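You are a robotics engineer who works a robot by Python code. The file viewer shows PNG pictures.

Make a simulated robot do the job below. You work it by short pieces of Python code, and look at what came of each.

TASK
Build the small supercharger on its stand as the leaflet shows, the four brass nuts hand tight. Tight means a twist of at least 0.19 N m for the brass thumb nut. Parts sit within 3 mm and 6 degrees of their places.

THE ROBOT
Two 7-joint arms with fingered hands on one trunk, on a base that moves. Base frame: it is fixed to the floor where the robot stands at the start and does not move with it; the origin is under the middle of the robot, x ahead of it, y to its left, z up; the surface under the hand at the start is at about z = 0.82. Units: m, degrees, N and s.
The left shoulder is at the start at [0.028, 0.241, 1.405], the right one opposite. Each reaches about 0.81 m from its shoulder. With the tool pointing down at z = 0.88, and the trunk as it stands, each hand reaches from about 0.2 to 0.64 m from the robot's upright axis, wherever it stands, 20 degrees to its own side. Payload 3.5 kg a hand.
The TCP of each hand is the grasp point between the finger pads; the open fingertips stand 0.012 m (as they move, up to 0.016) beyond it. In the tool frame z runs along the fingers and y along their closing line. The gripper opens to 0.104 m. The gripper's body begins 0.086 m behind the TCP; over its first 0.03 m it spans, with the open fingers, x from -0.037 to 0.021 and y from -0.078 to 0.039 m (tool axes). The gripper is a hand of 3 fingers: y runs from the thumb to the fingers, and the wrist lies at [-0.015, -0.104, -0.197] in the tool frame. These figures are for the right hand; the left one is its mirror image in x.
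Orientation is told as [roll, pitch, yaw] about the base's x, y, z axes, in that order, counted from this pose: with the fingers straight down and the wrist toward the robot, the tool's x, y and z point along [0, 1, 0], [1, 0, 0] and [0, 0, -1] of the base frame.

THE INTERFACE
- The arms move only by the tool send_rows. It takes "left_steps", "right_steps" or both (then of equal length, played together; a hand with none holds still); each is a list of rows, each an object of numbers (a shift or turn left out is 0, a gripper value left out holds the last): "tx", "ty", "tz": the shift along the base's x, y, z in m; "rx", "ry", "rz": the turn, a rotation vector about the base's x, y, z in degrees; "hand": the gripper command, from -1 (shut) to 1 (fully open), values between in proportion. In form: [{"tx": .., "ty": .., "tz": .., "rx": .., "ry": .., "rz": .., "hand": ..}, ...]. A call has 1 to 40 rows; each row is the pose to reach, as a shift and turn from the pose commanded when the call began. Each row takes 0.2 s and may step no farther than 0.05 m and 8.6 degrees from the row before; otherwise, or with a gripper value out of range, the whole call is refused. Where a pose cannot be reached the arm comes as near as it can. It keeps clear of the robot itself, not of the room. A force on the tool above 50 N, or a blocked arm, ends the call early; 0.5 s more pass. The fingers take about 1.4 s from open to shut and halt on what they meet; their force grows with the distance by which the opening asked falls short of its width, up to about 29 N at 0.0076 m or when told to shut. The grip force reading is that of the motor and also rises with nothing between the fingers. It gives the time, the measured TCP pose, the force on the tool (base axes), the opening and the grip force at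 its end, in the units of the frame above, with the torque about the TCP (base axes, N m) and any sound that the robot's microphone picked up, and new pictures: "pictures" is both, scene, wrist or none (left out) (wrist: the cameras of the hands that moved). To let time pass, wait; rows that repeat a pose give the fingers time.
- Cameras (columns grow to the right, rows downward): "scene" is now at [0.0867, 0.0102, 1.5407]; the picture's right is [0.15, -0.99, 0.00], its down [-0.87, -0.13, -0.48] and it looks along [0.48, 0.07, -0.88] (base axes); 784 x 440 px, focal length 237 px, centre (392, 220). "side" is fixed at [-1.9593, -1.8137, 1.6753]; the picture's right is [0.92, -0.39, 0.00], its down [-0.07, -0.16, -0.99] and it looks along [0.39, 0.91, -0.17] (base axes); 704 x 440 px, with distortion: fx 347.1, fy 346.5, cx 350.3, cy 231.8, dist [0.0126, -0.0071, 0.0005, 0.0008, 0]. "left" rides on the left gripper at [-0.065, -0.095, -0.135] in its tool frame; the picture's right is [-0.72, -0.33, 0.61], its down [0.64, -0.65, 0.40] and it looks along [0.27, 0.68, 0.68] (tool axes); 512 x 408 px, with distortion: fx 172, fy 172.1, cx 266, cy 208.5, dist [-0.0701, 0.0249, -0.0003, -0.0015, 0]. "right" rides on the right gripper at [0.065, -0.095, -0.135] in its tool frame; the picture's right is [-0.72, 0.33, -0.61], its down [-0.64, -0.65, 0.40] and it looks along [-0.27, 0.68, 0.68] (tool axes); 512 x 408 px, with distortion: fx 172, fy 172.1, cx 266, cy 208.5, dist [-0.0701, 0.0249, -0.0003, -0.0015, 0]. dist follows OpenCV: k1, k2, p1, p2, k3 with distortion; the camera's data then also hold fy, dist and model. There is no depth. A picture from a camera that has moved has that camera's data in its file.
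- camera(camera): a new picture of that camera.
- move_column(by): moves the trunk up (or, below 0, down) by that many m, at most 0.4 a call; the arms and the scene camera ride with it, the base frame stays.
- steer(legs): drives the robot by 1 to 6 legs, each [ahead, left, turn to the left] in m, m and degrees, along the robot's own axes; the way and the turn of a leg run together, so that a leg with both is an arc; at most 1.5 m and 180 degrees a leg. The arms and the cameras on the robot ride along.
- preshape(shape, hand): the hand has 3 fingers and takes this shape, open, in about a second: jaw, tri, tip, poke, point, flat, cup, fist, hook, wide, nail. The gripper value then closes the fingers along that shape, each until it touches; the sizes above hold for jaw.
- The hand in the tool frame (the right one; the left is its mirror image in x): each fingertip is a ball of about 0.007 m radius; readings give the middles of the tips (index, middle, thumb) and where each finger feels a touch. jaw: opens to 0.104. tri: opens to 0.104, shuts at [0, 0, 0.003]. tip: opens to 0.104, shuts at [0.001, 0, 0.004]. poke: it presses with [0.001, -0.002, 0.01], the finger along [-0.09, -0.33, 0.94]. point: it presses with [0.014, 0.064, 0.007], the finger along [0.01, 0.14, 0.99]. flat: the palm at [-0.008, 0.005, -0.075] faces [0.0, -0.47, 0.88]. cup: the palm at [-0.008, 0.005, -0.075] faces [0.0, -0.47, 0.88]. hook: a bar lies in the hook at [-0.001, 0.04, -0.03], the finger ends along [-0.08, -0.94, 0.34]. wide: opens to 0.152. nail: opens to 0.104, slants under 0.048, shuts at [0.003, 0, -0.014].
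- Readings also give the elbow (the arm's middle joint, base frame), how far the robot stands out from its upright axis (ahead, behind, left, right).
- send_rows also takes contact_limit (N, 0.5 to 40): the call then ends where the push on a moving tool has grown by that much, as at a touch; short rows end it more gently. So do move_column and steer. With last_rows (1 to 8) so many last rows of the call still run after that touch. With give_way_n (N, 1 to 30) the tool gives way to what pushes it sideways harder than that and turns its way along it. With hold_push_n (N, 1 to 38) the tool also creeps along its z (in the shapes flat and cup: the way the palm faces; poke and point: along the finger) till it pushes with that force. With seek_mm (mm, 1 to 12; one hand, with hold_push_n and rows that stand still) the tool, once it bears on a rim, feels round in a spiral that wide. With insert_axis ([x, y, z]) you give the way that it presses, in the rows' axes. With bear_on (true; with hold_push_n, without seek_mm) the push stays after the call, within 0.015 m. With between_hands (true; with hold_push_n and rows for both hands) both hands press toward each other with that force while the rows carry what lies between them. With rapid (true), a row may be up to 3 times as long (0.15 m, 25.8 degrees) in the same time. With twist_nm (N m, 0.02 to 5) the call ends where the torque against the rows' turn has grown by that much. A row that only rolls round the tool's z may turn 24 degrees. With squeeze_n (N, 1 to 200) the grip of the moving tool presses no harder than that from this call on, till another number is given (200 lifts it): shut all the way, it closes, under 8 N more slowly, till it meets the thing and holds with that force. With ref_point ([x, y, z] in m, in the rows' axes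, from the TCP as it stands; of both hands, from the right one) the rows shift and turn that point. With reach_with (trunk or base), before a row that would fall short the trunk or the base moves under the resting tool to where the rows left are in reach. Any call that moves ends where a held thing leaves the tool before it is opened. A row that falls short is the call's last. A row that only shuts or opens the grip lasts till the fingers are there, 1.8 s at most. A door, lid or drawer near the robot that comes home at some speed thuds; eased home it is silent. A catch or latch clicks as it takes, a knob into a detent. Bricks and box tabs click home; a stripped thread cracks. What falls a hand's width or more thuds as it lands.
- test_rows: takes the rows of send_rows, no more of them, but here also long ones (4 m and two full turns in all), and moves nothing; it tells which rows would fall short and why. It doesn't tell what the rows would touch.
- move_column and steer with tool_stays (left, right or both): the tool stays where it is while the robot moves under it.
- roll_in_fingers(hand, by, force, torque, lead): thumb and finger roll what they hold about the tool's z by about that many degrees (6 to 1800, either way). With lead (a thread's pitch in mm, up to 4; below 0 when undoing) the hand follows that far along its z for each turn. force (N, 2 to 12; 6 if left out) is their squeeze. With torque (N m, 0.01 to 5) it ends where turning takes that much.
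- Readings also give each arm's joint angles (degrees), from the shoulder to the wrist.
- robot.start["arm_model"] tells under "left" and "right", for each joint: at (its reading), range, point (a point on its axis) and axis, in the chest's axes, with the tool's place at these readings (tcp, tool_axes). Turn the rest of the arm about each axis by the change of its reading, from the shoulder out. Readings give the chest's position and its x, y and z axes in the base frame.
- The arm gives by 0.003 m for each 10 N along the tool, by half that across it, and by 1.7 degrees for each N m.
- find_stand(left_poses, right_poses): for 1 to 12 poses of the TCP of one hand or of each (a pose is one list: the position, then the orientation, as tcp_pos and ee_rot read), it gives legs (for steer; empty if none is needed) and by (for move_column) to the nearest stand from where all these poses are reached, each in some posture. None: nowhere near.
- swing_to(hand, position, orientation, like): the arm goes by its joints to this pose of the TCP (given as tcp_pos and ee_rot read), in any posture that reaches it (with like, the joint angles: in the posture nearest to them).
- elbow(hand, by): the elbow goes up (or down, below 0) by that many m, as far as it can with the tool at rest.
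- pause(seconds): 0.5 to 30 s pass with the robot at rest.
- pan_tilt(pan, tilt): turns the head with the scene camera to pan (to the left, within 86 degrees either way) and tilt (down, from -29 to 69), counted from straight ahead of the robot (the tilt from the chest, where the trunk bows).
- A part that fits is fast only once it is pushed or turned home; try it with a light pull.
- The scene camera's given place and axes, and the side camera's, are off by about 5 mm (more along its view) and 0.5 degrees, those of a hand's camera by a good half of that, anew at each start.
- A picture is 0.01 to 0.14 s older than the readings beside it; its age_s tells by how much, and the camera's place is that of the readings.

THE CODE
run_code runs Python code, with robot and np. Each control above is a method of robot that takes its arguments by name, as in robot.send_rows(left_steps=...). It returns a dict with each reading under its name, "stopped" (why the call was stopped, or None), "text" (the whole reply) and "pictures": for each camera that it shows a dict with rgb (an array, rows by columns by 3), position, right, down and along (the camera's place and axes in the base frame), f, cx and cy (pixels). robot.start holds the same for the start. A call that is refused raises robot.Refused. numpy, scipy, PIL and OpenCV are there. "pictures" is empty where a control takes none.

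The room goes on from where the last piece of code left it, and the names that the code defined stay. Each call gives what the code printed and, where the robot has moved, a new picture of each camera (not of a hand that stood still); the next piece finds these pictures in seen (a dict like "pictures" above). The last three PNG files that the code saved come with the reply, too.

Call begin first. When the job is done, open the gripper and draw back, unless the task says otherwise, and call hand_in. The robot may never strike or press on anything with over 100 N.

Request:
begin()

```text
The code runs in /workdir/runs/start0.
time: 0.0
left_tcp_pos: [0.3597, 0.1975, 1.1536]
left_ee_rot: [-0.1, 0.1, -0.1]
left_wrist_force: [-0.6, 0.0, 0.7]
left_moment: [0.0, -0.01, 0.02]
left_width: 0.1037
left_finger_force: 0.0
left_shape: jaw
left_fingertips: [[-0.0058, 0.059, 0.0032], [0.0107, 0.0593, 0.0044], [0.0005, -0.0589, 0.0026]]
left_joint angles: [17.2, 22.8, -19.1, 143.8, 14.4, -115.1, 32.9]
left_elbow: [0.1318, 0.3518, 1.1436]
right_tcp_pos: [0.4079, -0.0507, 1.216]
right_ee_rot: [-0.1, 0.0, 0.1]
right_wrist_force: [0.1, 0.5, 0.0]
right_moment: [0.04, -0.02, 0.02]
right_width: 0.1036
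right_finger_force: 0.1
right_shape: jaw
right_fingertips: [[0.006, 0.0577, 0.0033], [-0.011, 0.0597, 0.0043], [0.0, -0.0592, 0.0023]]
right_joint angles: [79.0, 24.2, -76.1, 123.7, -132.8, 105.2, -92.2]
right_elbow: [0.3097, -0.3389, 1.3527]
trunk travel left (down, up): [-0.5, 0.254]
robot x, y, heading: [0.002, -0.0014, -0.1]
stands out: [0.483, 0.24, 0.416, 0.401]
chest position: [0.0069, -0.0001, 1.4062]
chest axes: [[0.9997, 0.0, -0.0227], [0.0, 1.0, 0.0], [0.0227, 0.0, 0.9997]]
head pan, tilt: [8.8, 61.3]
at 0 s; pictures: scene, right, left, side
```

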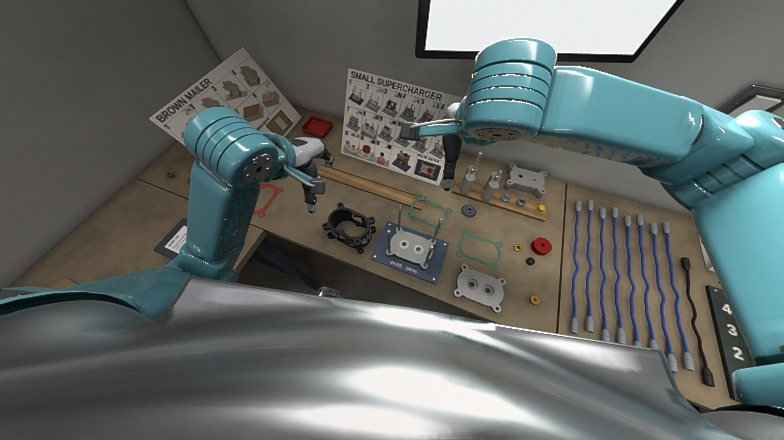

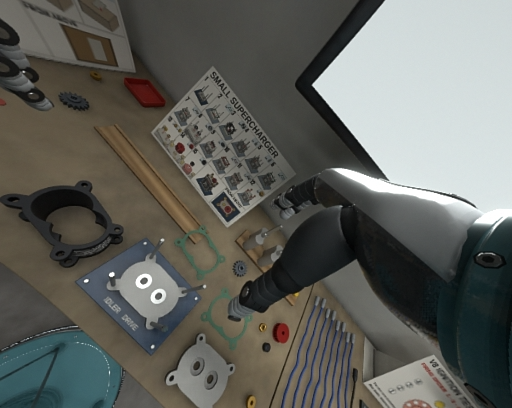

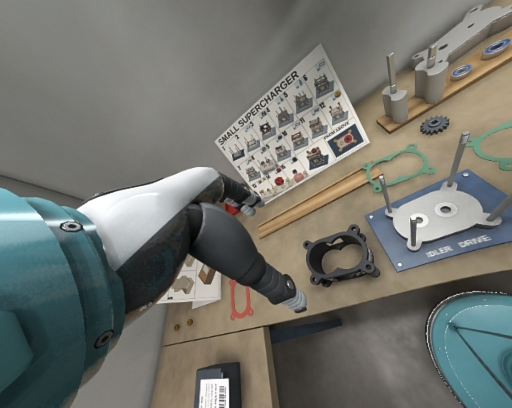

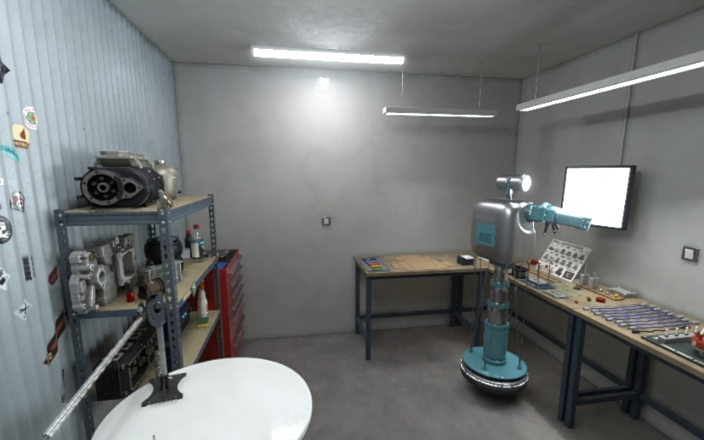

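```python
import numpy as np, cv2, os, json
from PIL import Image
print(os.getcwd())
print({k:(v if k not in('pictures','text') else None) for k,v in robot.start.items()})
for k,p in robot.start['pictures'].items():
    print(k,{a:b for a,b in p.items() if a!='rgb'})
def crop(p,box,s,name):
    im=p['rgb'] if isinstance(p,dict) else p
    x0,y0,x1,y1=box
    c=cv2.resize(np.ascontiguousarray(im[y0:y1,x0:x1]),None,fx=s,fy=s,interpolation=cv2.INTER_CUBIC)
    Image.fromarray(c).save(name)
crop(robot.start['pictures']['scene'],(240,50,600,330),4,'a.png')
print([m for m in dir(robot) if not m.startswith('_')])
```

```text
/workdir/runs/start0
{'stopped': None, 'text': None, 'time': 0.0, 'left_tcp_pos': [0.3597, 0.1975, 1.1536], 'left_ee_rot': [-0.1, 0.1, -0.1], 'left_wrist_force': [-0.6, 0.0, 0.7], 'left_moment': [0.0, -0.01, 0.02], 'left_width': 0.1037, 'left_finger_force': 0.0, 'left_shape': 'jaw', 'left_fingertips': [[-0.0058, 0.059, 0.0032], [0.0107, 0.0593, 0.0044], [0.0005, -0.0589, 0.0026]], 'left_joint angles': [17.2, 22.8, -19.1, 143.8, 14.4, -115.1, 32.9], 'left_elbow': [0.1318, 0.3518, 1.1436], 'right_tcp_pos': [0.4079, -0.0507, 1.216], 'right_ee_rot': [-0.1, 0.0, 0.1], 'right_wrist_force': [0.1, 0.5, 0.0], 'right_moment': [0.04, -0.02, 0.02], 'right_width': 0.1036, 'right_finger_force': 0.1, 'right_shape': 'jaw', 'right_fingertips': [[0.006, 0.0577, 0.0033], [-0.011, 0.0597, 0.0043], [0.0, -0.0592, 0.0023]], 'right_joint angles': [79.0, 24.2, -76.1, 123.7, -132.8, 105.2, -92.2], 'right_elbow': [0.3097, -0.3389, 1.3527], 'trunk travel left (down, up)': [-0.5, 0.254], 'robot x, y, heading': [0.002, -0.0014, -0.1], 'stands out': [0.483, 0.24, 0.416, 0.401], 'chest position': [0.0069, -0.0001, 1.4062], 'chest axes': [[0.9997, 0.0, -0.0227], [0.0, 1.0, 0.0], [0.0227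, 0.0, 0.9997]], 'head pan, tilt': [8.8, 61.3], 'pictures': None, 'arm_model': {'left': {'at': [17.23, 22.84, -19.09, 143.81, 14.39, -115.14, 32.85], 'range': [[-66.0, 170.0], [-23.0, 147.0], [-147.0, 147.0], [2.0, 144.0], [-164.0, 164.0], [-115.0, 115.0], [-172.0, 172.0]], 'point': [[0.02, 0.1735, 0.0], [0.02, 0.2405, 0.0], [0.0447, 0.2756, -0.0796], [0.1293, 0.3489, -0.2609], [0.1856, 0.3047, -0.2005], [0.249, 0.2118, -0.0483], [0.283, 0.2118, -0.0915]], 'axis': [[0.0, -1.0, 0.0], [0.9551, 0.0, 0.2961], [-0.2729, -0.3881, 0.8803], [-0.2038, -0.8709, -0.4472], [-0.3348, 0.4912, -0.8041], [-0.4261, -0.8401, -0.3357], [-0.6186, -0.0002, 0.7857]], 'slides': [False, False, False, False, False, False, False], 'tcp': [0.3576, 0.1967, -0.2433], 'tool_axes': [[-0.0001, 1.0, 0.0002], [0.9998, 0.0001, 0.0212], [0.0212, 0.0002, -0.9998]]}, 'right': {'at': [78.99, 24.22, -76.11, 123.72, -132.84, 105.25, -92.24], 'range': [[-66.0, 170.0], [-23.0, 147.0], [-147.0, 147.0], [2.0, 144.0], [-164.0, 164.0], [-115.0, 115.0], [-172.0, 172.0]], 'point': [[0.02, -0.1735, 0.0], [0.02, -0.2405, 0.0], [0.101, -0.2776, -0.0158], [0.3025, -0.3388, -0.048], [0.319, -0.2486, -0.0291], [0.2937, -0.0661, 0.0143], [0.3278, -0.0661, -0.0289]], 'axis': [[0.0, -1.0, 0.0], [-0.191, 0.0, -0.9816], [0.8952, -0.4102, -0.1742], [0.0888, -0.2189, 0.9717], [-0.1337, 0.9641, 0.2294], [-0.7841, 0.0386, -0.6194], [0.6199, -0.0001, -0.7847]], 'slides': [False, False, False, False, False, False, False], 'tcp': [0.4026, -0.051, -0.1805], 'tool_axes': [[-0.0002, 1.0, -0.0003], [0.9997, 0.0002, 0.0228], [0.0228, -0.0003, -0.9997]]}}}
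scene {'position': array([0.0867, 0.0102, 1.5407]), 'right': array([ 0.1526, -0.9883,  0.    ]), 'down': array([-0.8666, -0.1338, -0.4807]), 'along': array([ 0.4751,  0.0734, -0.8769]), 'f': 236.6, 'cx': 392.0, 'cy': 220.0, 'age_s': 0.036}
right {'position': array([0.312 , 0.0122, 1.3514]), 'right': array([ 0.3246, -0.719 ,  0.6146]), 'down': array([-0.6529, -0.6404, -0.4044]), 'along': array([ 0.6843, -0.27  , -0.6773]), 'f': 172.0, 'cx': 266.0, 'cy': 208.5, 'fy': 172.1, 'dist': array([-0.0701,  0.0249, -0.0003, -0.0015,  0.    ]), 'model': 'radial', 'age_s': 0.035}
left {'position': array([0.2654, 0.1317, 1.2902]), 'right': array([-0.3291, -0.7196, -0.6115]), 'down': array([-0.6528,  0.6413, -0.4033]), 'along': array([ 0.6823,  0.2664, -0.6808]), 'f': 172.0, 'cx': 266.0, 'cy': 208.5, 'fy': 172.1, 'dist': array([-0.0701,  0.0249, -0.0003, -0.0015,  0.    ]), 'model': 'radial', 'age_s': 0.035}
side {'position': array([-1.9593, -1.8137,  1.6753]), 'right': array([ 0.9195, -0.393 ,  0.    ]), 'down': array([-0.0668, -0.1562, -0.9855]), 'along': array([ 0.3873,  0.9062, -0.1699]), 'f': 347.1, 'cx': 350.3, 'cy': 231.8, 'fy': 346.5, 'dist': array([ 0.0126, -0.0071,  0.0005,  0.0008,  0.    ]), 'model': 'radial', 'age_s': 0.057}
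['Refused', 'start']
at 0 s; pictures: a.png
```

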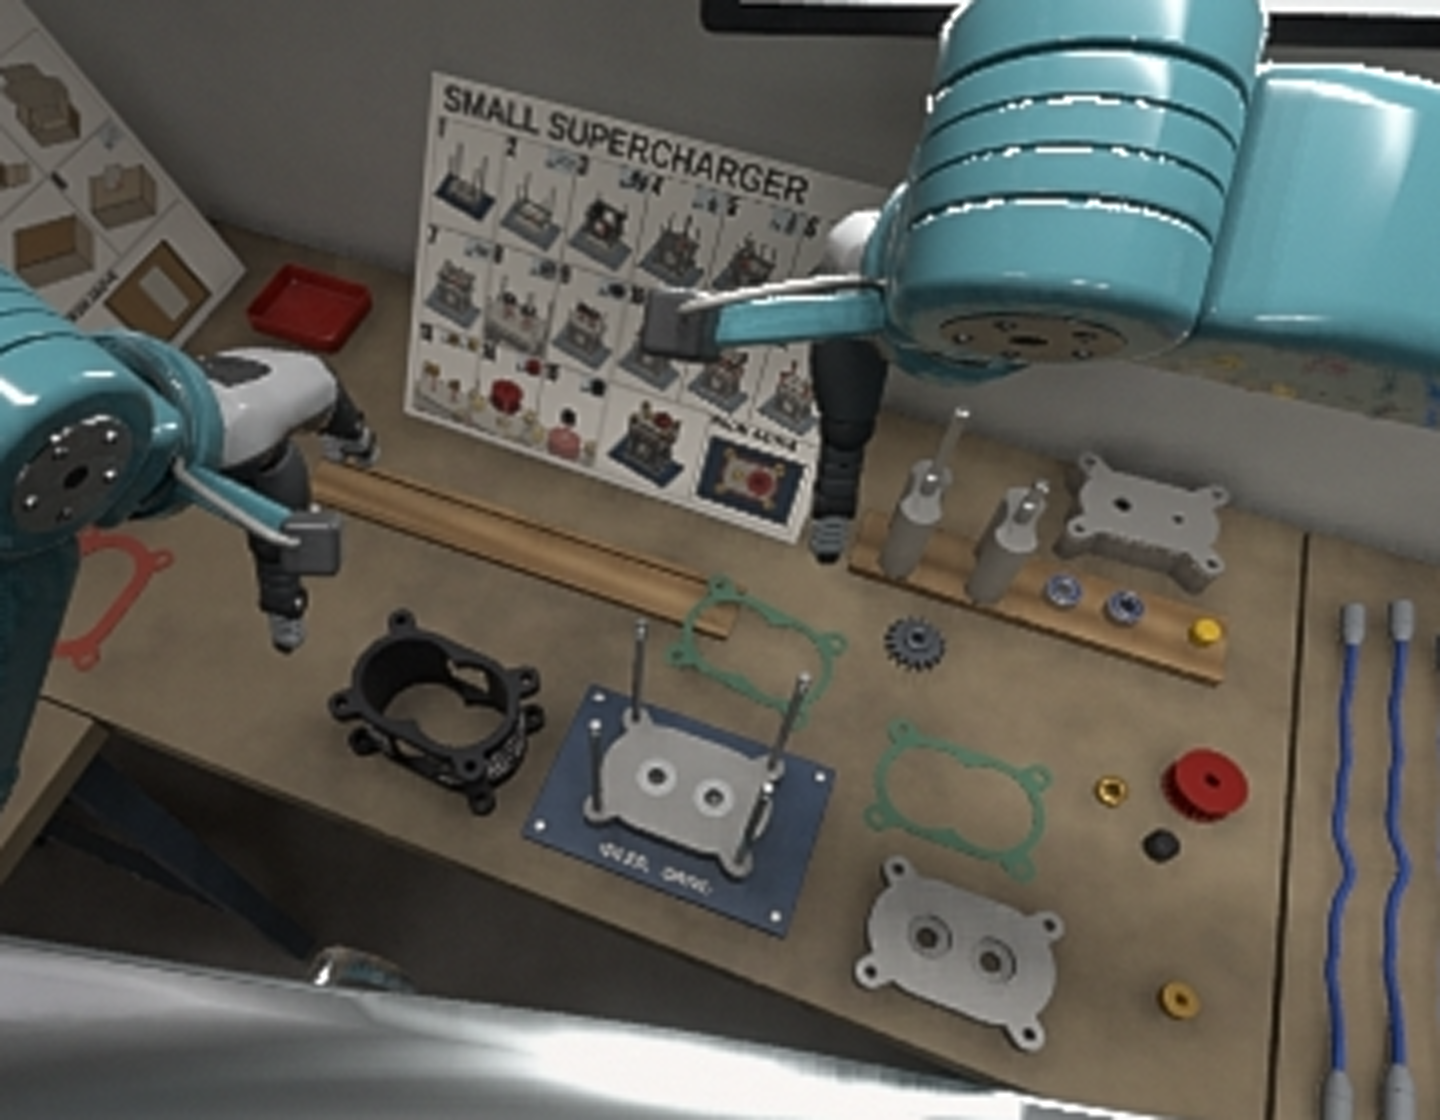

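```python
from scipy.spatial.transform import Rotation as Rot
R0=np.array([[0,1,0],[1,0,0],[0,0,-1]],float).T  # columns = tool axes
def rpy2R(r): return Rot.from_euler('xyz',r,degrees=True).as_matrix()@R0
def R2rpy(R): return Rot.from_matrix(R@R0.T).as_euler('xyz',degrees=True)
def Kd(p):
    K=np.array([[p['f'],0,p['cx']],[0,p.get('fy',p['f']),p['cy']],[0,0,1.]])
    return K,np.array(p.get('dist',np.zeros(5)),float)
def Rc(p):
    M=np.array([p['right'],p['down'],p['along']],float).T
    u,s,vt=np.linalg.svd(M); return u@vt
def ray(p,uv):
    K,d=Kd(p)
    uv=np.array(uv,float).reshape(-1,1,2)
    n=cv2.undistortPointsIter(uv,K,d,None,None,(cv2.TERM_CRITERIA_COUNT|cv2.TERM_CRITERIA_EPS,50,1e-9)).reshape(-1,2)
    v=np.c_[n,np.ones(len(n))]@Rc(p).T
    return v/np.linalg.norm(v,axis=1)[:,None]
def onz(p,uv,z):
    v=ray(p,uv); o=np.array(p['position'])
    r=o+v*((z-o[2])/v[:,2])[:,None]
    return r[0] if len(r)==1 else r
def proj(p,X):
    K,d=Kd(p); X=np.array(X,float).reshape(-1,3)
    Xc=(X-np.array(p['position']))@Rc(p)
    uv,_=cv2.projectPoints(Xc.reshape(-1,1,3),np.zeros(3),np.zeros(3),K,d)
    uv=uv.reshape(-1,2)
    return uv[0] if len(uv)==1 else uv
def tri(obs):
    A=np.zeros((3,3));b=np.zeros(3)
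    for p,uv in obs:
        v=ray(p,uv)[0];M=np.eye(3)-np.outer(v,v);A+=M;b+=M@np.array(p['position'])
    X=np.linalg.solve(A,b)
    return X,[np.round(proj(p,X)-np.array(uv),1).tolist() for p,uv in obs]
def ortho(p,z,xr,yr,res=0.0005):
    # image: up = +x, right = -y
    xs=np.arange(xr[1],xr[0],-res); ys=np.arange(yr[1],yr[0],-res)
    Y,X=np.meshgrid(ys,xs)
    P=np.stack([X,Y,np.full_like(X,z)],-1).reshape(-1,3)
    return sample(p,P).reshape(len(xs),len(ys),3)
def fproj(p,P):
    K,d=Kd(p)
    Xc=(P-np.array(p['position']))@Rc(p)
    z=Xc[:,2]; bad=z<1e-3
    x=Xc[:,0]/np.where(bad,1,z);y=Xc[:,1]/np.where(bad,1,z)
    r2=x*x+y*y; bad|=r2>6
    k=1+d[0]*r2+d[1]*r2*r2+d[4]*r2**3
    xd=x*k+2*d[2]*x*y+d[3]*(r2+2*x*x); yd=y*k+d[2]*(r2+2*y*y)+2*d[3]*x*y
    u=K[0,0]*xd+K[0,2];v=K[1,1]*yd+K[1,2]
    u[bad]=-100;v[bad]=-100
    return np.c_[u,v]
def sample(p,P):
    uv=fproj(p,P).astype(np.float32)
    n=len(uv);W=2000;pad=(-n)%W
    uv=np.r_[uv,np.zeros((pad,2),np.float32)].reshape(-1,W,2)
    o=cv2.remap(np.ascontiguousarray(p['rgb']),uv[...,0],uv[...,1],cv2.INTER_CUBIC)
    return o.reshape(-1,3)[:n]
def save(im,name): Image.fromarray(np.ascontiguousarray(im)).save(name)
S=robot.start['pictures']
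sc,rr,ll=S['scene'],S['right'],S['left']
for n,o in {'leafTL':[(sc,(348,68)),(rr,(214,67)),(ll,(214,141))],'leafBL':[(sc,(341,153)),(rr,(152,132))],'leafBR':[(sc,(440,186)),(rr,(227,227)),(ll,(369,143))],'leafTR':[(rr,(297,170)),(ll,(321,43))],
  'holeL':[(sc,(404,244)),(rr,(144,281)),(ll,(419,219))],'holeR':[(sc,(418.5,249)),(rr,(158,296)),(ll,(446,210))]}.items():
    print(n,*tri(o))
save(ortho(sc,0.82,(0.1,0.85),(-0.6,0.7),0.001),'a.png')
```

```text
leafTL [0.88689043 0.27312967 1.08922635] [[3.0, -0.2], [-1.7, -2.5], [-0.0, 1.2]]
leafBL [0.81479262 0.35325123 0.75307157] [[0.2, 0.5], [0.1, -0.6]]
leafBR [ 0.63616337 -0.08763372  0.8358284 ] [[1.0, 0.3], [-1.1, -1.1], [0.5, -0.4]]
leafTR [ 0.78625168 -0.12808015  1.09248706] [[-0.6, 1.9], [-2.2, -0.8]]
holeL [0.37261769 0.0112961  0.87152767] [[1.9, 0.1], [-2.3, -2.4], [1.5, 0.4]]
holeR [ 0.36187868 -0.03294184  0.86963701] [[1.5, 0.7], [-2.4, -2.4], [1.6, -1.0]]
at 0 s; pictures: a.png
```

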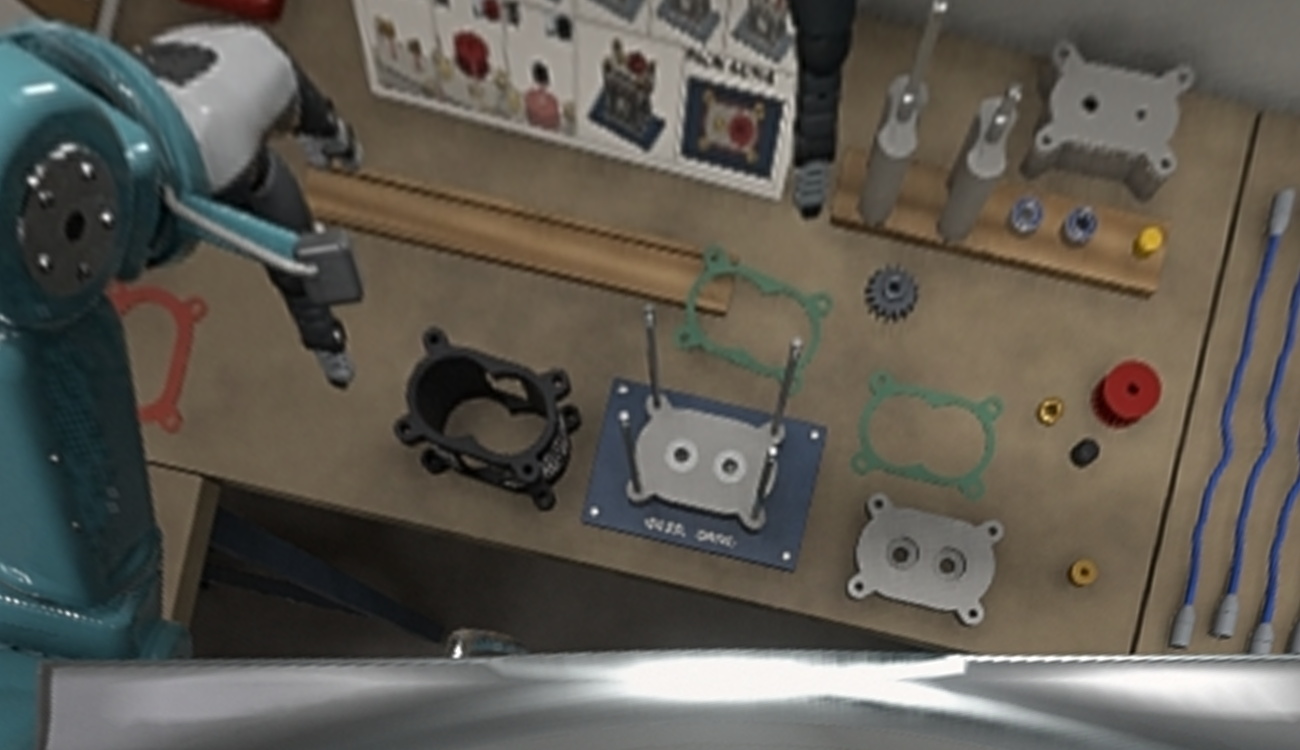

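```python
last=dict(robot.start)
PICS=[]
def upd(r):
    global last
    for k,v in r.items():
        if k!='pictures': last[k]=v
    return r
def pos(h): return np.array(last[h+'_tcp_pos'],float)
def rot(h): return rpy2R(last[h+'_ee_rot'])
def st(h=None):
    for a in ([h] if h else ['left','right']):
        print(a,last[a+'_tcp_pos'],last[a+'_ee_rot'],'F',last[a+'_wrist_force'],'M',last[a+'_moment'],'w',last[a+'_width'],'g',last[a+'_finger_force'],'q',last[a+'_joint angles'],'stop',last.get('stopped'))
def mkrows(dp,rv,step=0.04,astep=7.0,hand=None,n=None):
    dp=np.array(dp,float);rv=np.array(rv,float)
    if n is None: n=int(max(1,np.ceil(np.linalg.norm(dp)/step-1e-9),np.ceil(np.linalg.norm(rv)/astep-1e-9)))
    rows=[]
    for i in range(1,n+1):
        f=i/n
        r=dict(zip(['tx','ty','tz','rx','ry','rz'],[float(x) for x in np.r_[dp*f,rv*f]]))
        if hand is not None: r['hand']=float(hand)
        rows.append(r)
    return rows
def delta(h,p,R):
    dp=np.zeros(3) if p is None else np.array(p,float)-pos(h)
    if R is None: rv=np.zeros(3)
    else:
        R=np.array(R,float)
        if R.shape==(3,): R=rpy2R(R)
        rv=Rot.from_matrix(R@rot(h).T).as_rotvec(degrees=True)
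    return dp,rv
def send(h,rows,**kw):
    r=upd(robot.send_rows(**{h+'_steps':rows},**kw))
    if r['stopped']: print('STOPPED:',r['stopped'])
    return r
def rel(h,dp=(0,0,0),rv=(0,0,0),step=0.04,astep=7.0,hand=None,n=None,**kw):
    return send(h,mkrows(dp,rv,step,astep,hand,n),**kw)
def goto(h,p=None,R=None,step=0.04,astep=7.0,hand=None,**kw):
    dp,rv=delta(h,p,R)
    r=rel(h,dp,rv,step,astep,hand,**kw)
    e,er=delta(h,p,R)
    if (np.linalg.norm(e)>0.003 or np.linalg.norm(er)>1.5) and 'contact_limit' not in kw: print('goto err',np.round(e,4),np.round(er,1))
    return r
def test(h,p=None,R=None):
    dp,rv=delta(h,p,R)
    n=int(min(40,max(1,np.ceil(np.linalg.norm(dp)/0.04),np.ceil(np.linalg.norm(rv)/7))))
    r=robot.test_rows(**{h+'_steps':mkrows(dp,rv,n=n)})
    return r['text']
def cam(c):
    r=robot.camera(camera=c); p=r['pictures'][c]; 
    p['tcp']=(pos(c),rot(c)) if c in('left','right') else None
    PICS.append(p); return p
print(test('right',[0.35,-0.35,1.2],[0,0,0]))
print(test('left',[0.33,0.40,1.2],[0,0,0]))
r=robot.camera(camera='scene'); print(r.keys(), r['text'])
```

```text
every row is in reach
right fingertips at the last pose, as now bent (base frame): [[0.407, -0.344, 1.197], [0.408, -0.361, 1.196], [0.29, -0.35, 1.198]]
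left hand would fall short: row 1, 2, 3, 4, 5 (row 1: joint 4, 6 at its end (1 is at the shoulder); short by 0.03 m and 0.0 degrees; another posture of the arm reaches the last pose; with reach_with the robot looks for a place from which the rows are in reach)
left fingertips at the last pose, as now bent (base frame): [[0.388, 0.393, 1.198], [0.389, 0.41, 1.197], [0.271, 0.399, 1.199]]
dict_keys(['stopped', 'text', 'taken', 'pictures']) taken
at 0 s; pictures: scene, side
```

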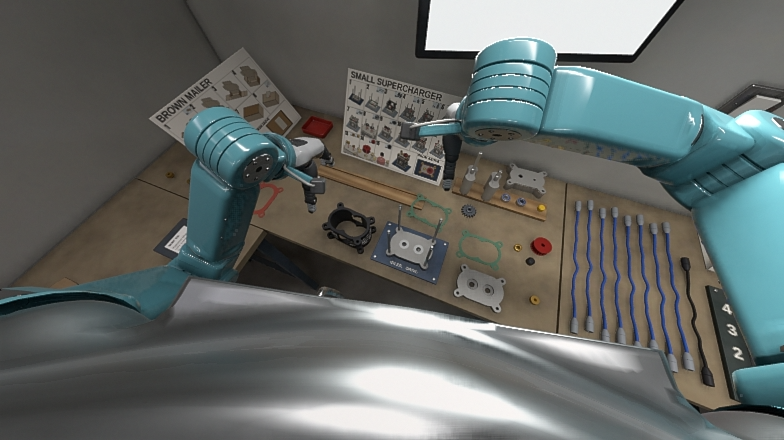

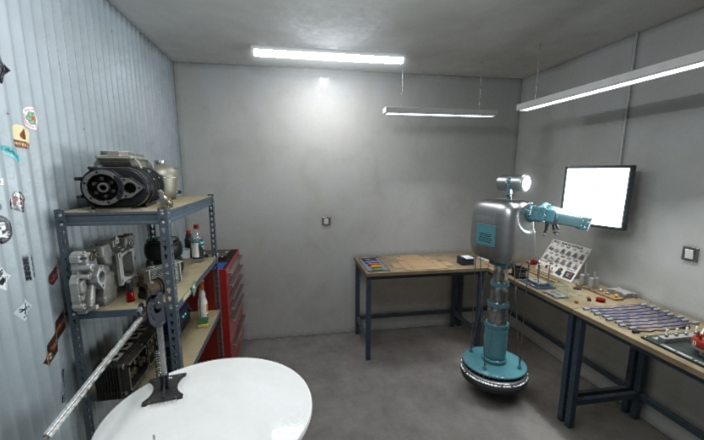

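```python
goto('right',[0.22,-0.55,1.2],[0,0,-50]); st('right')
print(test('left',[0.42,0.3,1.15],[0,0,20]))
r=upd(robot.swing_to(hand='left',position=[0.22,0.55,1.2],orientation=[0,0,50],like=[60,24,-76,110,-132,100,-92]))
print(r['text'])
p=cam('scene'); save(ortho(p,0.82,(0.1,0.95),(-0.7,0.9),0.001),'a.png')
```

```text
goto err [-0.1378 -0.372  -0.0105] [ -0.3   0.2 -37.4]
right [0.3578, -0.178, 1.2105] [0.3, 0.0, -12.6] F [0.6, 1.3, -0.9] M [0.02, -0.01, -0.01] w 0.1036 g 0.0 q [85.4, 49.0, -82.9, 144.1, -126.5, 103.9, -78.6] stop None
every row is in reach
left fingertips at the last pose, as now bent (base frame): [[0.477, 0.313, 1.148], [0.472, 0.329, 1.147], [0.365, 0.278, 1.149]]
time: 5.8
left_tcp_pos: [0.2184, 0.551, 1.2001]
left_ee_rot: [0.2, 0.0, 50.1]
left_wrist_force: [1.1, 0.4, -0.8]
left_moment: [0.03, -0.01, 0.01]
left_width: 0.1037
left_finger_force: 0.2
left_shape: jaw
left_fingertips: [[-0.0058, 0.059, 0.0032], [0.0107, 0.0593, 0.0044], [0.0005, -0.0589, 0.0026]]
left_joint angles: [63.6, 130.4, -78.7, 137.5, -123.9, 55.5, -103.5]
left_elbow: [-0.1235, 0.4909, 1.4895]
right_tcp_pos: [0.3578, -0.1776, 1.212]
right_ee_rot: [0.2, 0.0, -12.6]
right_wrist_force: [-0.8, 0.3, 0.1]
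right_moment: [0.01, 0.01, 0.03]
right_width: 0.1036
right_finger_force: 0.0
right_shape: jaw
right_fingertips: [[0.006, 0.0577, 0.0033], [-0.011, 0.0597, 0.0043], [0.0, -0.0592, 0.0023]]
right_joint angles: [86.7, 49.0, -83.9, 144.0, -125.9, 103.5, -78.2]
right_elbow: [0.2459, -0.448, 1.3906]
trunk travel left (down, up): [-0.5, 0.254]
robot x, y, heading: [0.002, -0.0014, -0.1]
stands out: [0.431, 0.24, 0.621, 0.513]
chest position: [0.0081, 0.0002, 1.4044]
chest axes: [[0.9997, 0.0, -0.0231], [0.0, 1.0, 0.0], [0.0231, 0.0, 0.9997]]
head pan, tilt: [8.8, 61.3]
at 6 s; pictures: scene, right, left, side, a.png
```

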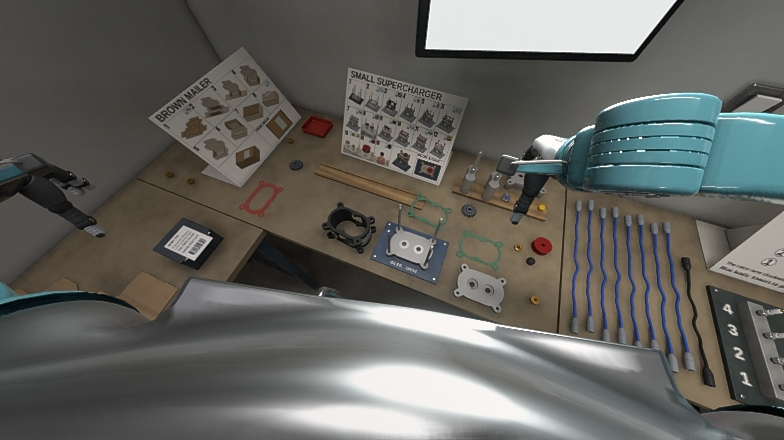

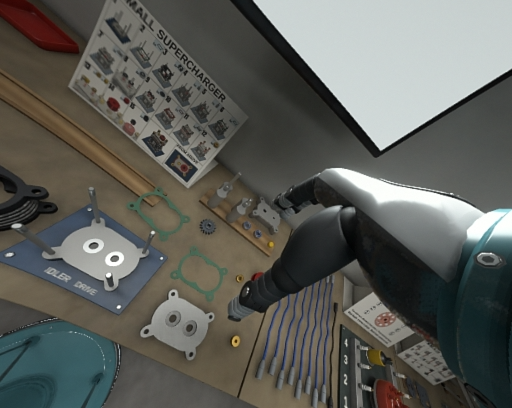

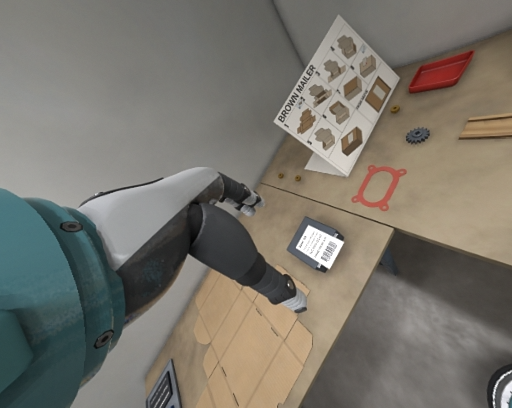

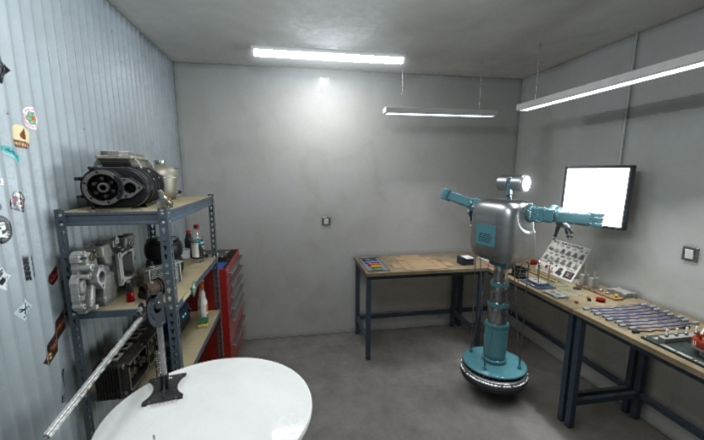

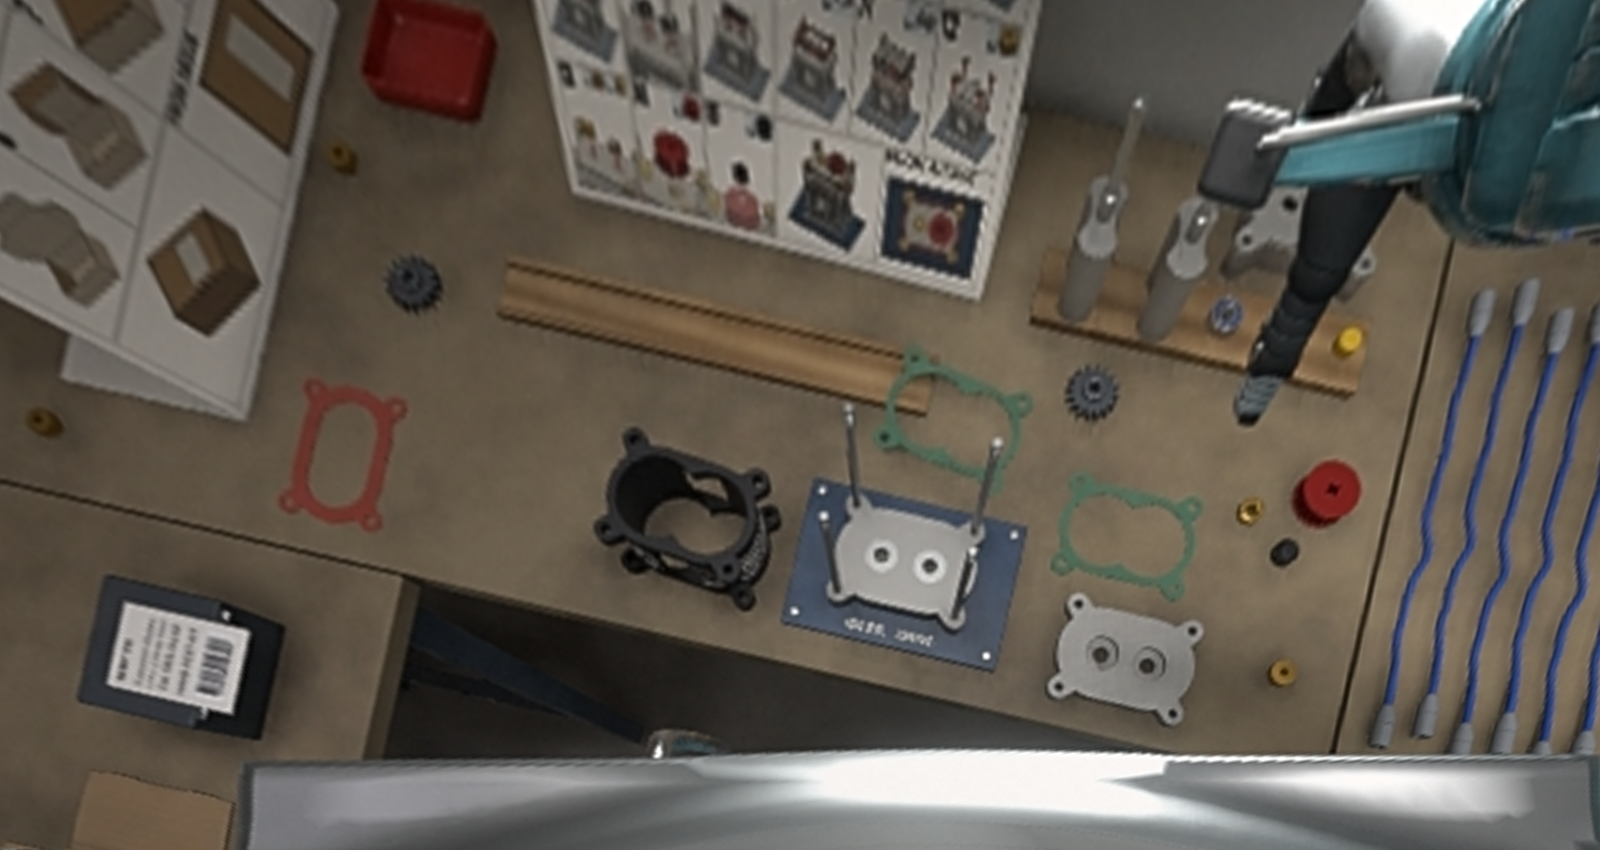

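```python
from scipy.optimize import least_squares
AM=robot.start['arm_model']
def chest():
    return np.array(last['chest position'],float),np.array(last['chest axes'],float).T
def fk_chest(h,q,full=False):
    m=AM[h];R=np.eye(3);t=np.zeros(3);pts=[]
    for i in range(7):
        a=np.array(m['axis'][i]);a=a/np.linalg.norm(a);p=np.array(m['point'][i])
        pts.append(R@p+t)
        Ri=Rot.from_rotvec(a*np.radians(q[i]-m['at'][i])).as_matrix()
        t=t+R@(p-Ri@p);R=R@Ri
    T=R@np.array(m['tcp'])+t;A=R@np.array(m['tool_axes']).T
    return (T,A,np.array(pts)) if full else (T,A)
def fk(h,q,ch=None):
    c,C=ch or chest();T,A,pts=fk_chest(h,q,True)
    return c+C@T,C@A,c+pts@C.T
def ik(h,p,R,q0,ch=None,w=0.0002,marg=3):
    R=np.array(R,float)
    if R.shape==(3,):R=rpy2R(R)
    rg=np.array(AM[h]['range']);lo=rg[:,0]+marg;hi=rg[:,1]-marg
    q0=np.clip(q0,lo+.1,hi-.1)
    def f(q):
        T,A,_=fk(h,q,ch)
        return np.r_[T-p,0.2*Rot.from_matrix(A@R.T).as_rotvec(),w*np.radians(q-q0)]
    s=least_squares(f,q0,bounds=(lo,hi),x_scale=50,max_nfev=60)
    return s.x,np.linalg.norm(s.fun[:6])
for h in('left','right'):
    T,A,pts=fk(h,last[h+'_joint angles']);print(T,pos(h),R2rpy(A),pts.round(3))
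sc=PICS[-1]
crop(sc,(320,55,480,200),7,'a.png')
crop(seen['right'],(50,0,270,200),5,'b.png')
rr2=seen['right']
```

```text
[0.21847171 0.55090509 1.2000087 ] [0.2184 0.551  1.2001] [ 0.21404438  0.05388684 50.21113641] [[ 0.028  0.174  1.404]
 [ 0.028  0.241  1.404]
 [-0.024  0.31   1.431]
 [-0.123  0.489  1.49 ]
 [-0.036  0.505  1.462]
 [ 0.141  0.48   1.397]
 [ 0.162  0.506  1.353]]
[ 0.35749924 -0.17751223  1.21160322] [ 0.3578 -0.1776  1.212 ] [  0.16422614   0.01347009 -12.60948589] [[ 0.028 -0.173  1.404]
 [ 0.028 -0.24   1.404]
 [ 0.087 -0.309  1.399]
 [ 0.247 -0.449  1.389]
 [ 0.268 -0.358  1.396]
 [ 0.252 -0.17   1.409]
 [ 0.285 -0.177  1.365]]
at 6 s; pictures: a.png, b.png
```

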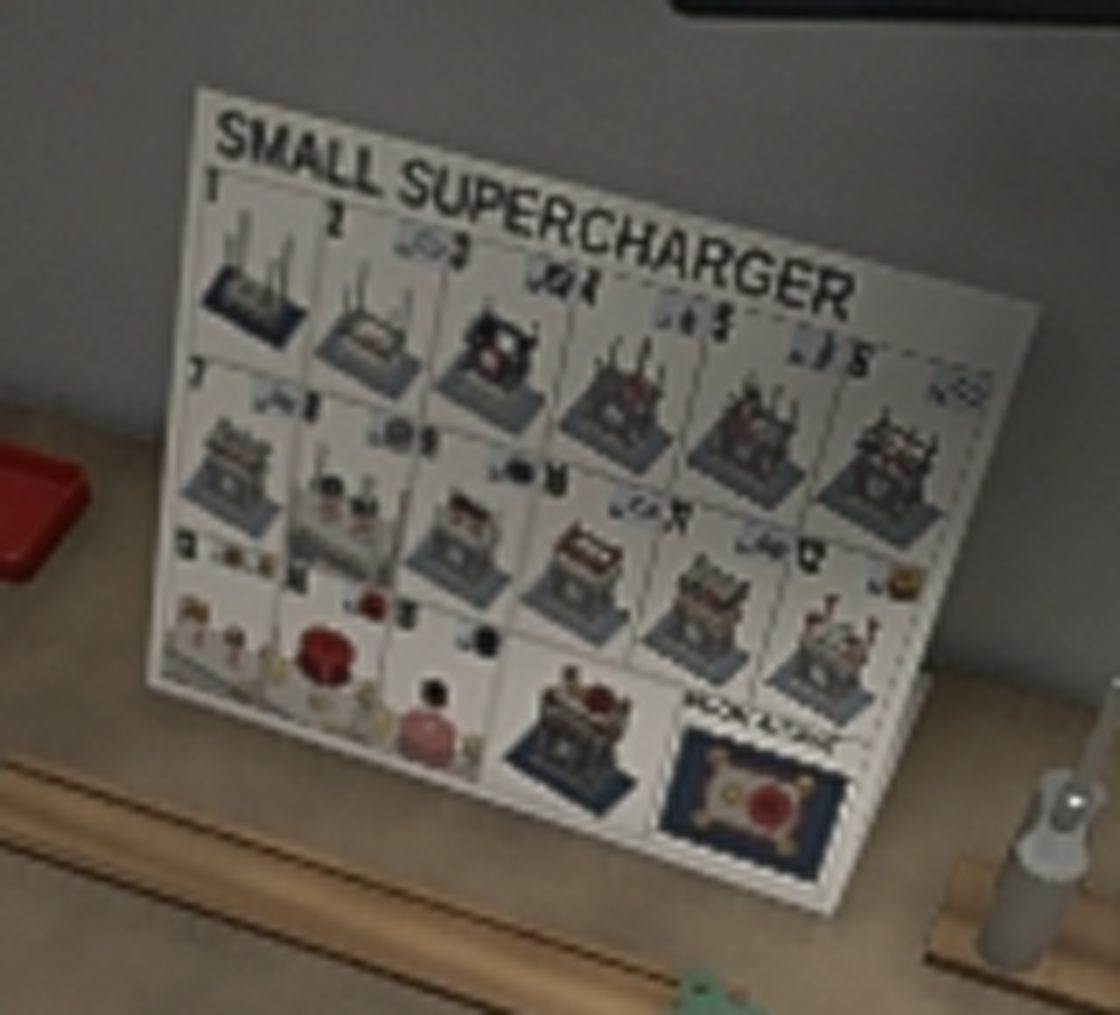

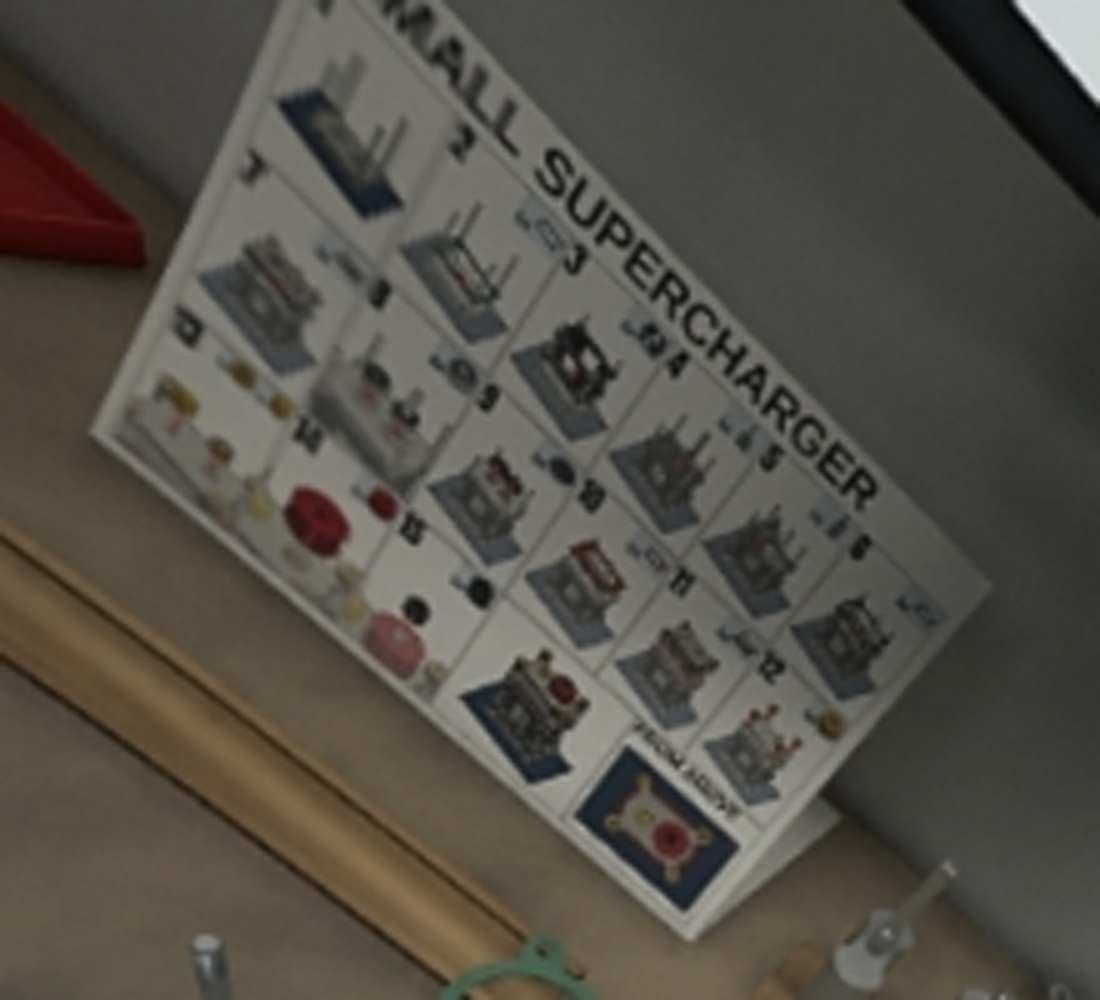

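```python
o=-0.5
C={}
C['BL']=tri([(sc,(341.1+o,152.7+o)),(rr2,(68.4+o,86.4+o)),(rr,(152,132))])
C['BR']=tri([(sc,(438.9+o,185.6+o)),(rr2,(187.8+o,188.2+o)),(rr,(227,227)),(ll,(369,143))])
C['TR']=tri([(sc,(469+o,98.6+o)),(rr2,(248.4+o,117+o)),(rr,(297,170)),(ll,(321,43))])
C['TL']=tri([(sc,(348.3+o,67.6+o)),(rr,(214,67)),(ll,(214,141))])
for k in C: print(k,C[k])
print(onz(sc,[(341.1,152.7),(438.9,185.6)],0.82))
```

```text
BL (array([0.7702818 , 0.33036327, 0.80263572]), [[0.9, 0.9], [2.1, 0.0], [-1.8, -1.4]])
BR (array([ 0.63471406, -0.08630451,  0.83706263]), [[2.3, 1.0], [-0.6, -1.4], [-1.4, -1.1], [0.4, -0.2]])
TR (array([ 0.77187304, -0.1214679 ,  1.09650443]), [[2.4, -0.2], [-0.5, -2.1], [-2.0, 2.0], [-1.8, -0.4]])
TL (array([0.88974465, 0.27412882, 1.08839473]), [[3.1, -0.0], [-1.5, -2.6], [-0.1, 1.3]])
[[ 0.75603976  0.32503353  0.82      ]
 [ 0.6494216  -0.08163647  0.82      ]]
at 6 s; pictures: none, as the robot has not moved
```

```python
LB=np.array([0.75,0.32,0.825]);lu=np.array([-0.25,-0.968,0]);lu/=np.linalg.norm(lu)
lv=np.array([0.44,-0.114,0.89]);lv-=lu*(lu@lv);lv/=np.linalg.norm(lv);ln=np.cross(lu,lv);print(ln)
CAMT={'right':np.array([0.065,-0.095,-0.135]),'left':np.array([-0.065,-0.095,-0.135])}
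def view_pose(h,target,dirw,dist,dt,roll):
    dt=np.array(dt,float);dt/=np.linalg.norm(dt)
    if h=='left':dt=dt*[-1,1,1]
    dirw=np.array(dirw,float);dirw/=np.linalg.norm(dirw)
    a=R0@dt
    ax=np.cross(a,dirw);ang=np.arctan2(np.linalg.norm(ax),a@dirw)
    R=Rot.from_rotvec(dirw*np.radians(roll)).as_matrix()@Rot.from_rotvec(ax/np.linalg.norm(ax)*ang).as_matrix()@R0
    c=np.array(target)-dirw*dist
    return c-R@CAMT[h],R
c,Cx=chest()
for dz in (0,-0.15):
  for (u,v) in [(0.08,0.2),(0.21,0.2),(0.34,0.2),(0.08,0.08),(0.21,0.08),(0.34,0.08)]:
    T=LB+lu*u+lv*v
    for roll in (-40,0,40):
        p,R=view_pose('right',T,-ln,0.17,[0.5,0.55,0.67],roll)
        q,e=ik('right',p,R,last['right_joint angles'],(c+[0,0,dz],Cx))
        print(dz,u,v,roll,p.round(3),R2rpy(R).round(0),'clear',round((p-LB)@ln,3),round(e,4),q.round(0))
```

```text
[-0.86228756  0.22269823  0.45482486]
0 0.08 0.2 -40 [0.777 0.117 1.107] [-57. -26.   5.] clear 0.06 0.1708 [  79.  -20. -119.   29. -161.   53. -111.]
0 0.08 0.2 0 [0.73  0.099 1.026] [-17. -27. -33.] clear 0.06 0.1504 [  70.  -20. -104.   25. -161.   59.  -80.]
0 0.08 0.2 40 [0.7   0.144 0.947] [ 14.  -7. -61.] clear 0.06 0.1532 [  62.  -20.  -91.   23. -161.   53.  -50.]
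0 0.21 0.2 -40 [ 0.744 -0.009  1.107] [-57. -26.   5.] clear 0.06 0.0947 [  75.  -20. -123.   21. -161.   59. -112.]
0 0.21 0.2 0 [ 0.697 -0.027  1.026] [-17. -27. -33.] clear 0.06 0.0783 [  68.  -20. -105.   16. -161.   64.  -84.]
0 0.21 0.2 40 [0.667 0.018 0.947] [ 14.  -7. -61.] clear 0.06 0.0784 [  61.  -20.  -90.   15. -160.   56.  -54.]
0 0.34 0.2 -40 [ 0.712 -0.135  1.107] [-57. -26.   5.] clear 0.06 0.0323 [  71.  -19. -138.   11. -147.   60. -112.]
0 0.34 0.2 0 [ 0.664 -0.153  1.026] [-17. -27. -33.] clear 0.06 0.0197 [  66.  -15. -104.   11. -161.   65.  -87.]
0 0.34 0.2 40 [ 0.635 -0.108  0.947] [ 14.  -7. -61.] clear 0.06 0.0176 [  61.  -15.  -95.   11. -153.   58.  -58.]
0 0.08 0.08 -40 [0.724 0.131 1.   ] [-57. -26.   5.] clear 0.06 0.1806 [  72.  -20. -124.   32. -161.   55. -103.]
0 0.08 0.08 0 [0.677 0.113 0.919] [-17. -27. -33.] clear 0.06 0.1624 [  62.  -20. -111.   26. -161.   58.  -71.]
0 0.08 0.08 40 [0.647 0.157 0.841] [ 14.  -7. -61.] clear 0.06 0.1719 [  54.  -20.  -99.   22. -161.   48.  -41.]
0 0.21 0.08 -40 [0.691 0.005 1.   ] [-57. -26.   5.] clear 0.06 0.1041 [  67.  -20. -130.   24. -161.   62. -102.]
0 0.21 0.08 0 [ 0.644 -0.013  0.919] [-17. -27. -33.] clear 0.06 0.0904 [  58.  -20. -113.   17. -161.   62.  -73.]
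0 0.21 0.08 40 [0.614 0.031 0.841] [ 14.  -7. -61.] clear 0.06 0.0976 [  52.  -20.  -99.   14. -161.   50.  -44.]
0 0.34 0.08 -40 [ 0.659 -0.121  1.   ] [-57. -26.   5.] clear 0.06 0.0414 [  60.  -19. -135.   11. -159.   63. -102.]
0 0.34 0.08 0 [ 0.612 -0.139  0.919] [-17. -27. -33.] clear 0.06 0.0324 [  57.  -17. -134.   11. -142.   62.  -72.]
0 0.34 0.08 40 [ 0.582 -0.094  0.841] [ 14.  -7. -61.] clear 0.06 0.0374 [  50.  -14. -105.   11. -155.   51.  -45.]
-0.15 0.08 0.2 -40 [0.777 0.117 1.107] [-57. -26.   5.] clear 0.06 0.1475 [  90.  -20. -109.   32. -161.   59. -123.]
-0.15 0.08 0.2 0 [0.73  0.099 1.026] [-17. -27. -33.] clear 0.06 0.1243 [  81.  -20.  -94.   31. -161.   71.  -91.]
-0.15 0.08 0.2 40 [0.7   0.144 0.947] [ 14.  -7. -61.] clear 0.06 0.1185 [  75.  -20.  -90.   31. -150.   66.  -56.]
-0.15 0.21 0.2 -40 [ 0.744 -0.009  1.107] [-57. -26.   5.] clear 0.06 0.0696 [  87.  -20. -110.   25. -161.   67. -126.]
-0.15 0.21 0.2 0 [ 0.697 -0.027  1.026] [-17. -27. -33.] clear 0.06 0.0495 [  81.  -20.  -93.   23. -161.   77.  -97.]
-0.15 0.21 0.2 40 [0.667 0.018 0.947] [ 14.  -7. -61.] clear 0.06 0.0412 [  76.  -20.  -90.   22. -148.   73.  -62.]
-0.15 0.34 0.2 -40 [ 0.712 -0.135  1.107] [-57. -26.   5.] clear 0.06 0.0034 [  84.  -20. -110.   11. -161.   68. -131.]
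-0.15 0.34 0.2 0 [ 0.664 -0.153  1.026] [-17. -27. -33.] clear 0.06 0.0 [  85.   -5. -105.   40. -149.   87.  -93.]
-0.15 0.34 0.2 40 [ 0.635 -0.108  0.947] [ 14.  -7. -61.] clear 0.06 0.0 [  77.    1.  -93.   49. -145.   86.  -59.]
-0.15 0.08 0.08 -40 [0.724 0.131 1.   ] [-57. -26.   5.] clear 0.06 0.1448 [  83.  -20. -114.   38. -161.   64. -115.]
-0.15 0.08 0.08 0 [0.677 0.113 0.919] [-17. -27. -33.] clear 0.06 0.1224 [  73.  -20. -100.   34. -161.   72.  -82.]
-0.15 0.08 0.08 40 [0.647 0.157 0.841] [ 14.  -7. -61.] clear 0.06 0.1208 [  64.  -20.  -90.   32. -160.   64.  -49.]
-0.15 0.21 0.08 -40 [0.691 0.005 1.   ] [-57. -26.   5.] clear 0.06 0.0651 [  79.  -20. -117.   32. -161.   74. -115.]
-0.15 0.21 0.08 0 [ 0.644 -0.013  0.919] [-17. -27. -33.] clear 0.06 0.0456 [  71.  -20. -101.   27. -161.   79.  -85.]
-0.15 0.21 0.08 40 [0.614 0.031 0.841] [ 14.  -7. -61.] clear 0.06 0.0416 [  63.  -20.  -90.   25. -158.   72.  -53.]
-0.15 0.34 0.08 -40 [ 0.659 -0.121  1.   ] [-57. -26.   5.] clear 0.06 0.0 [  77.  -15. -120.   31. -161.   81. -115.]
-0.15 0.34 0.08 0 [ 0.612 -0.139  0.919] [-17. -27. -33.] clear 0.06 0.0 [  74.   -4. -109.   47. -154.   90.  -80.]
-0.15 0.34 0.08 40 [ 0.582 -0.094  0.841] [ 14.  -7. -61.] clear 0.06 0.0 [  66.   -0.  -97.   51. -152.   83.  -48.]
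at 6 s; pictures: none, as the robot has not moved
```

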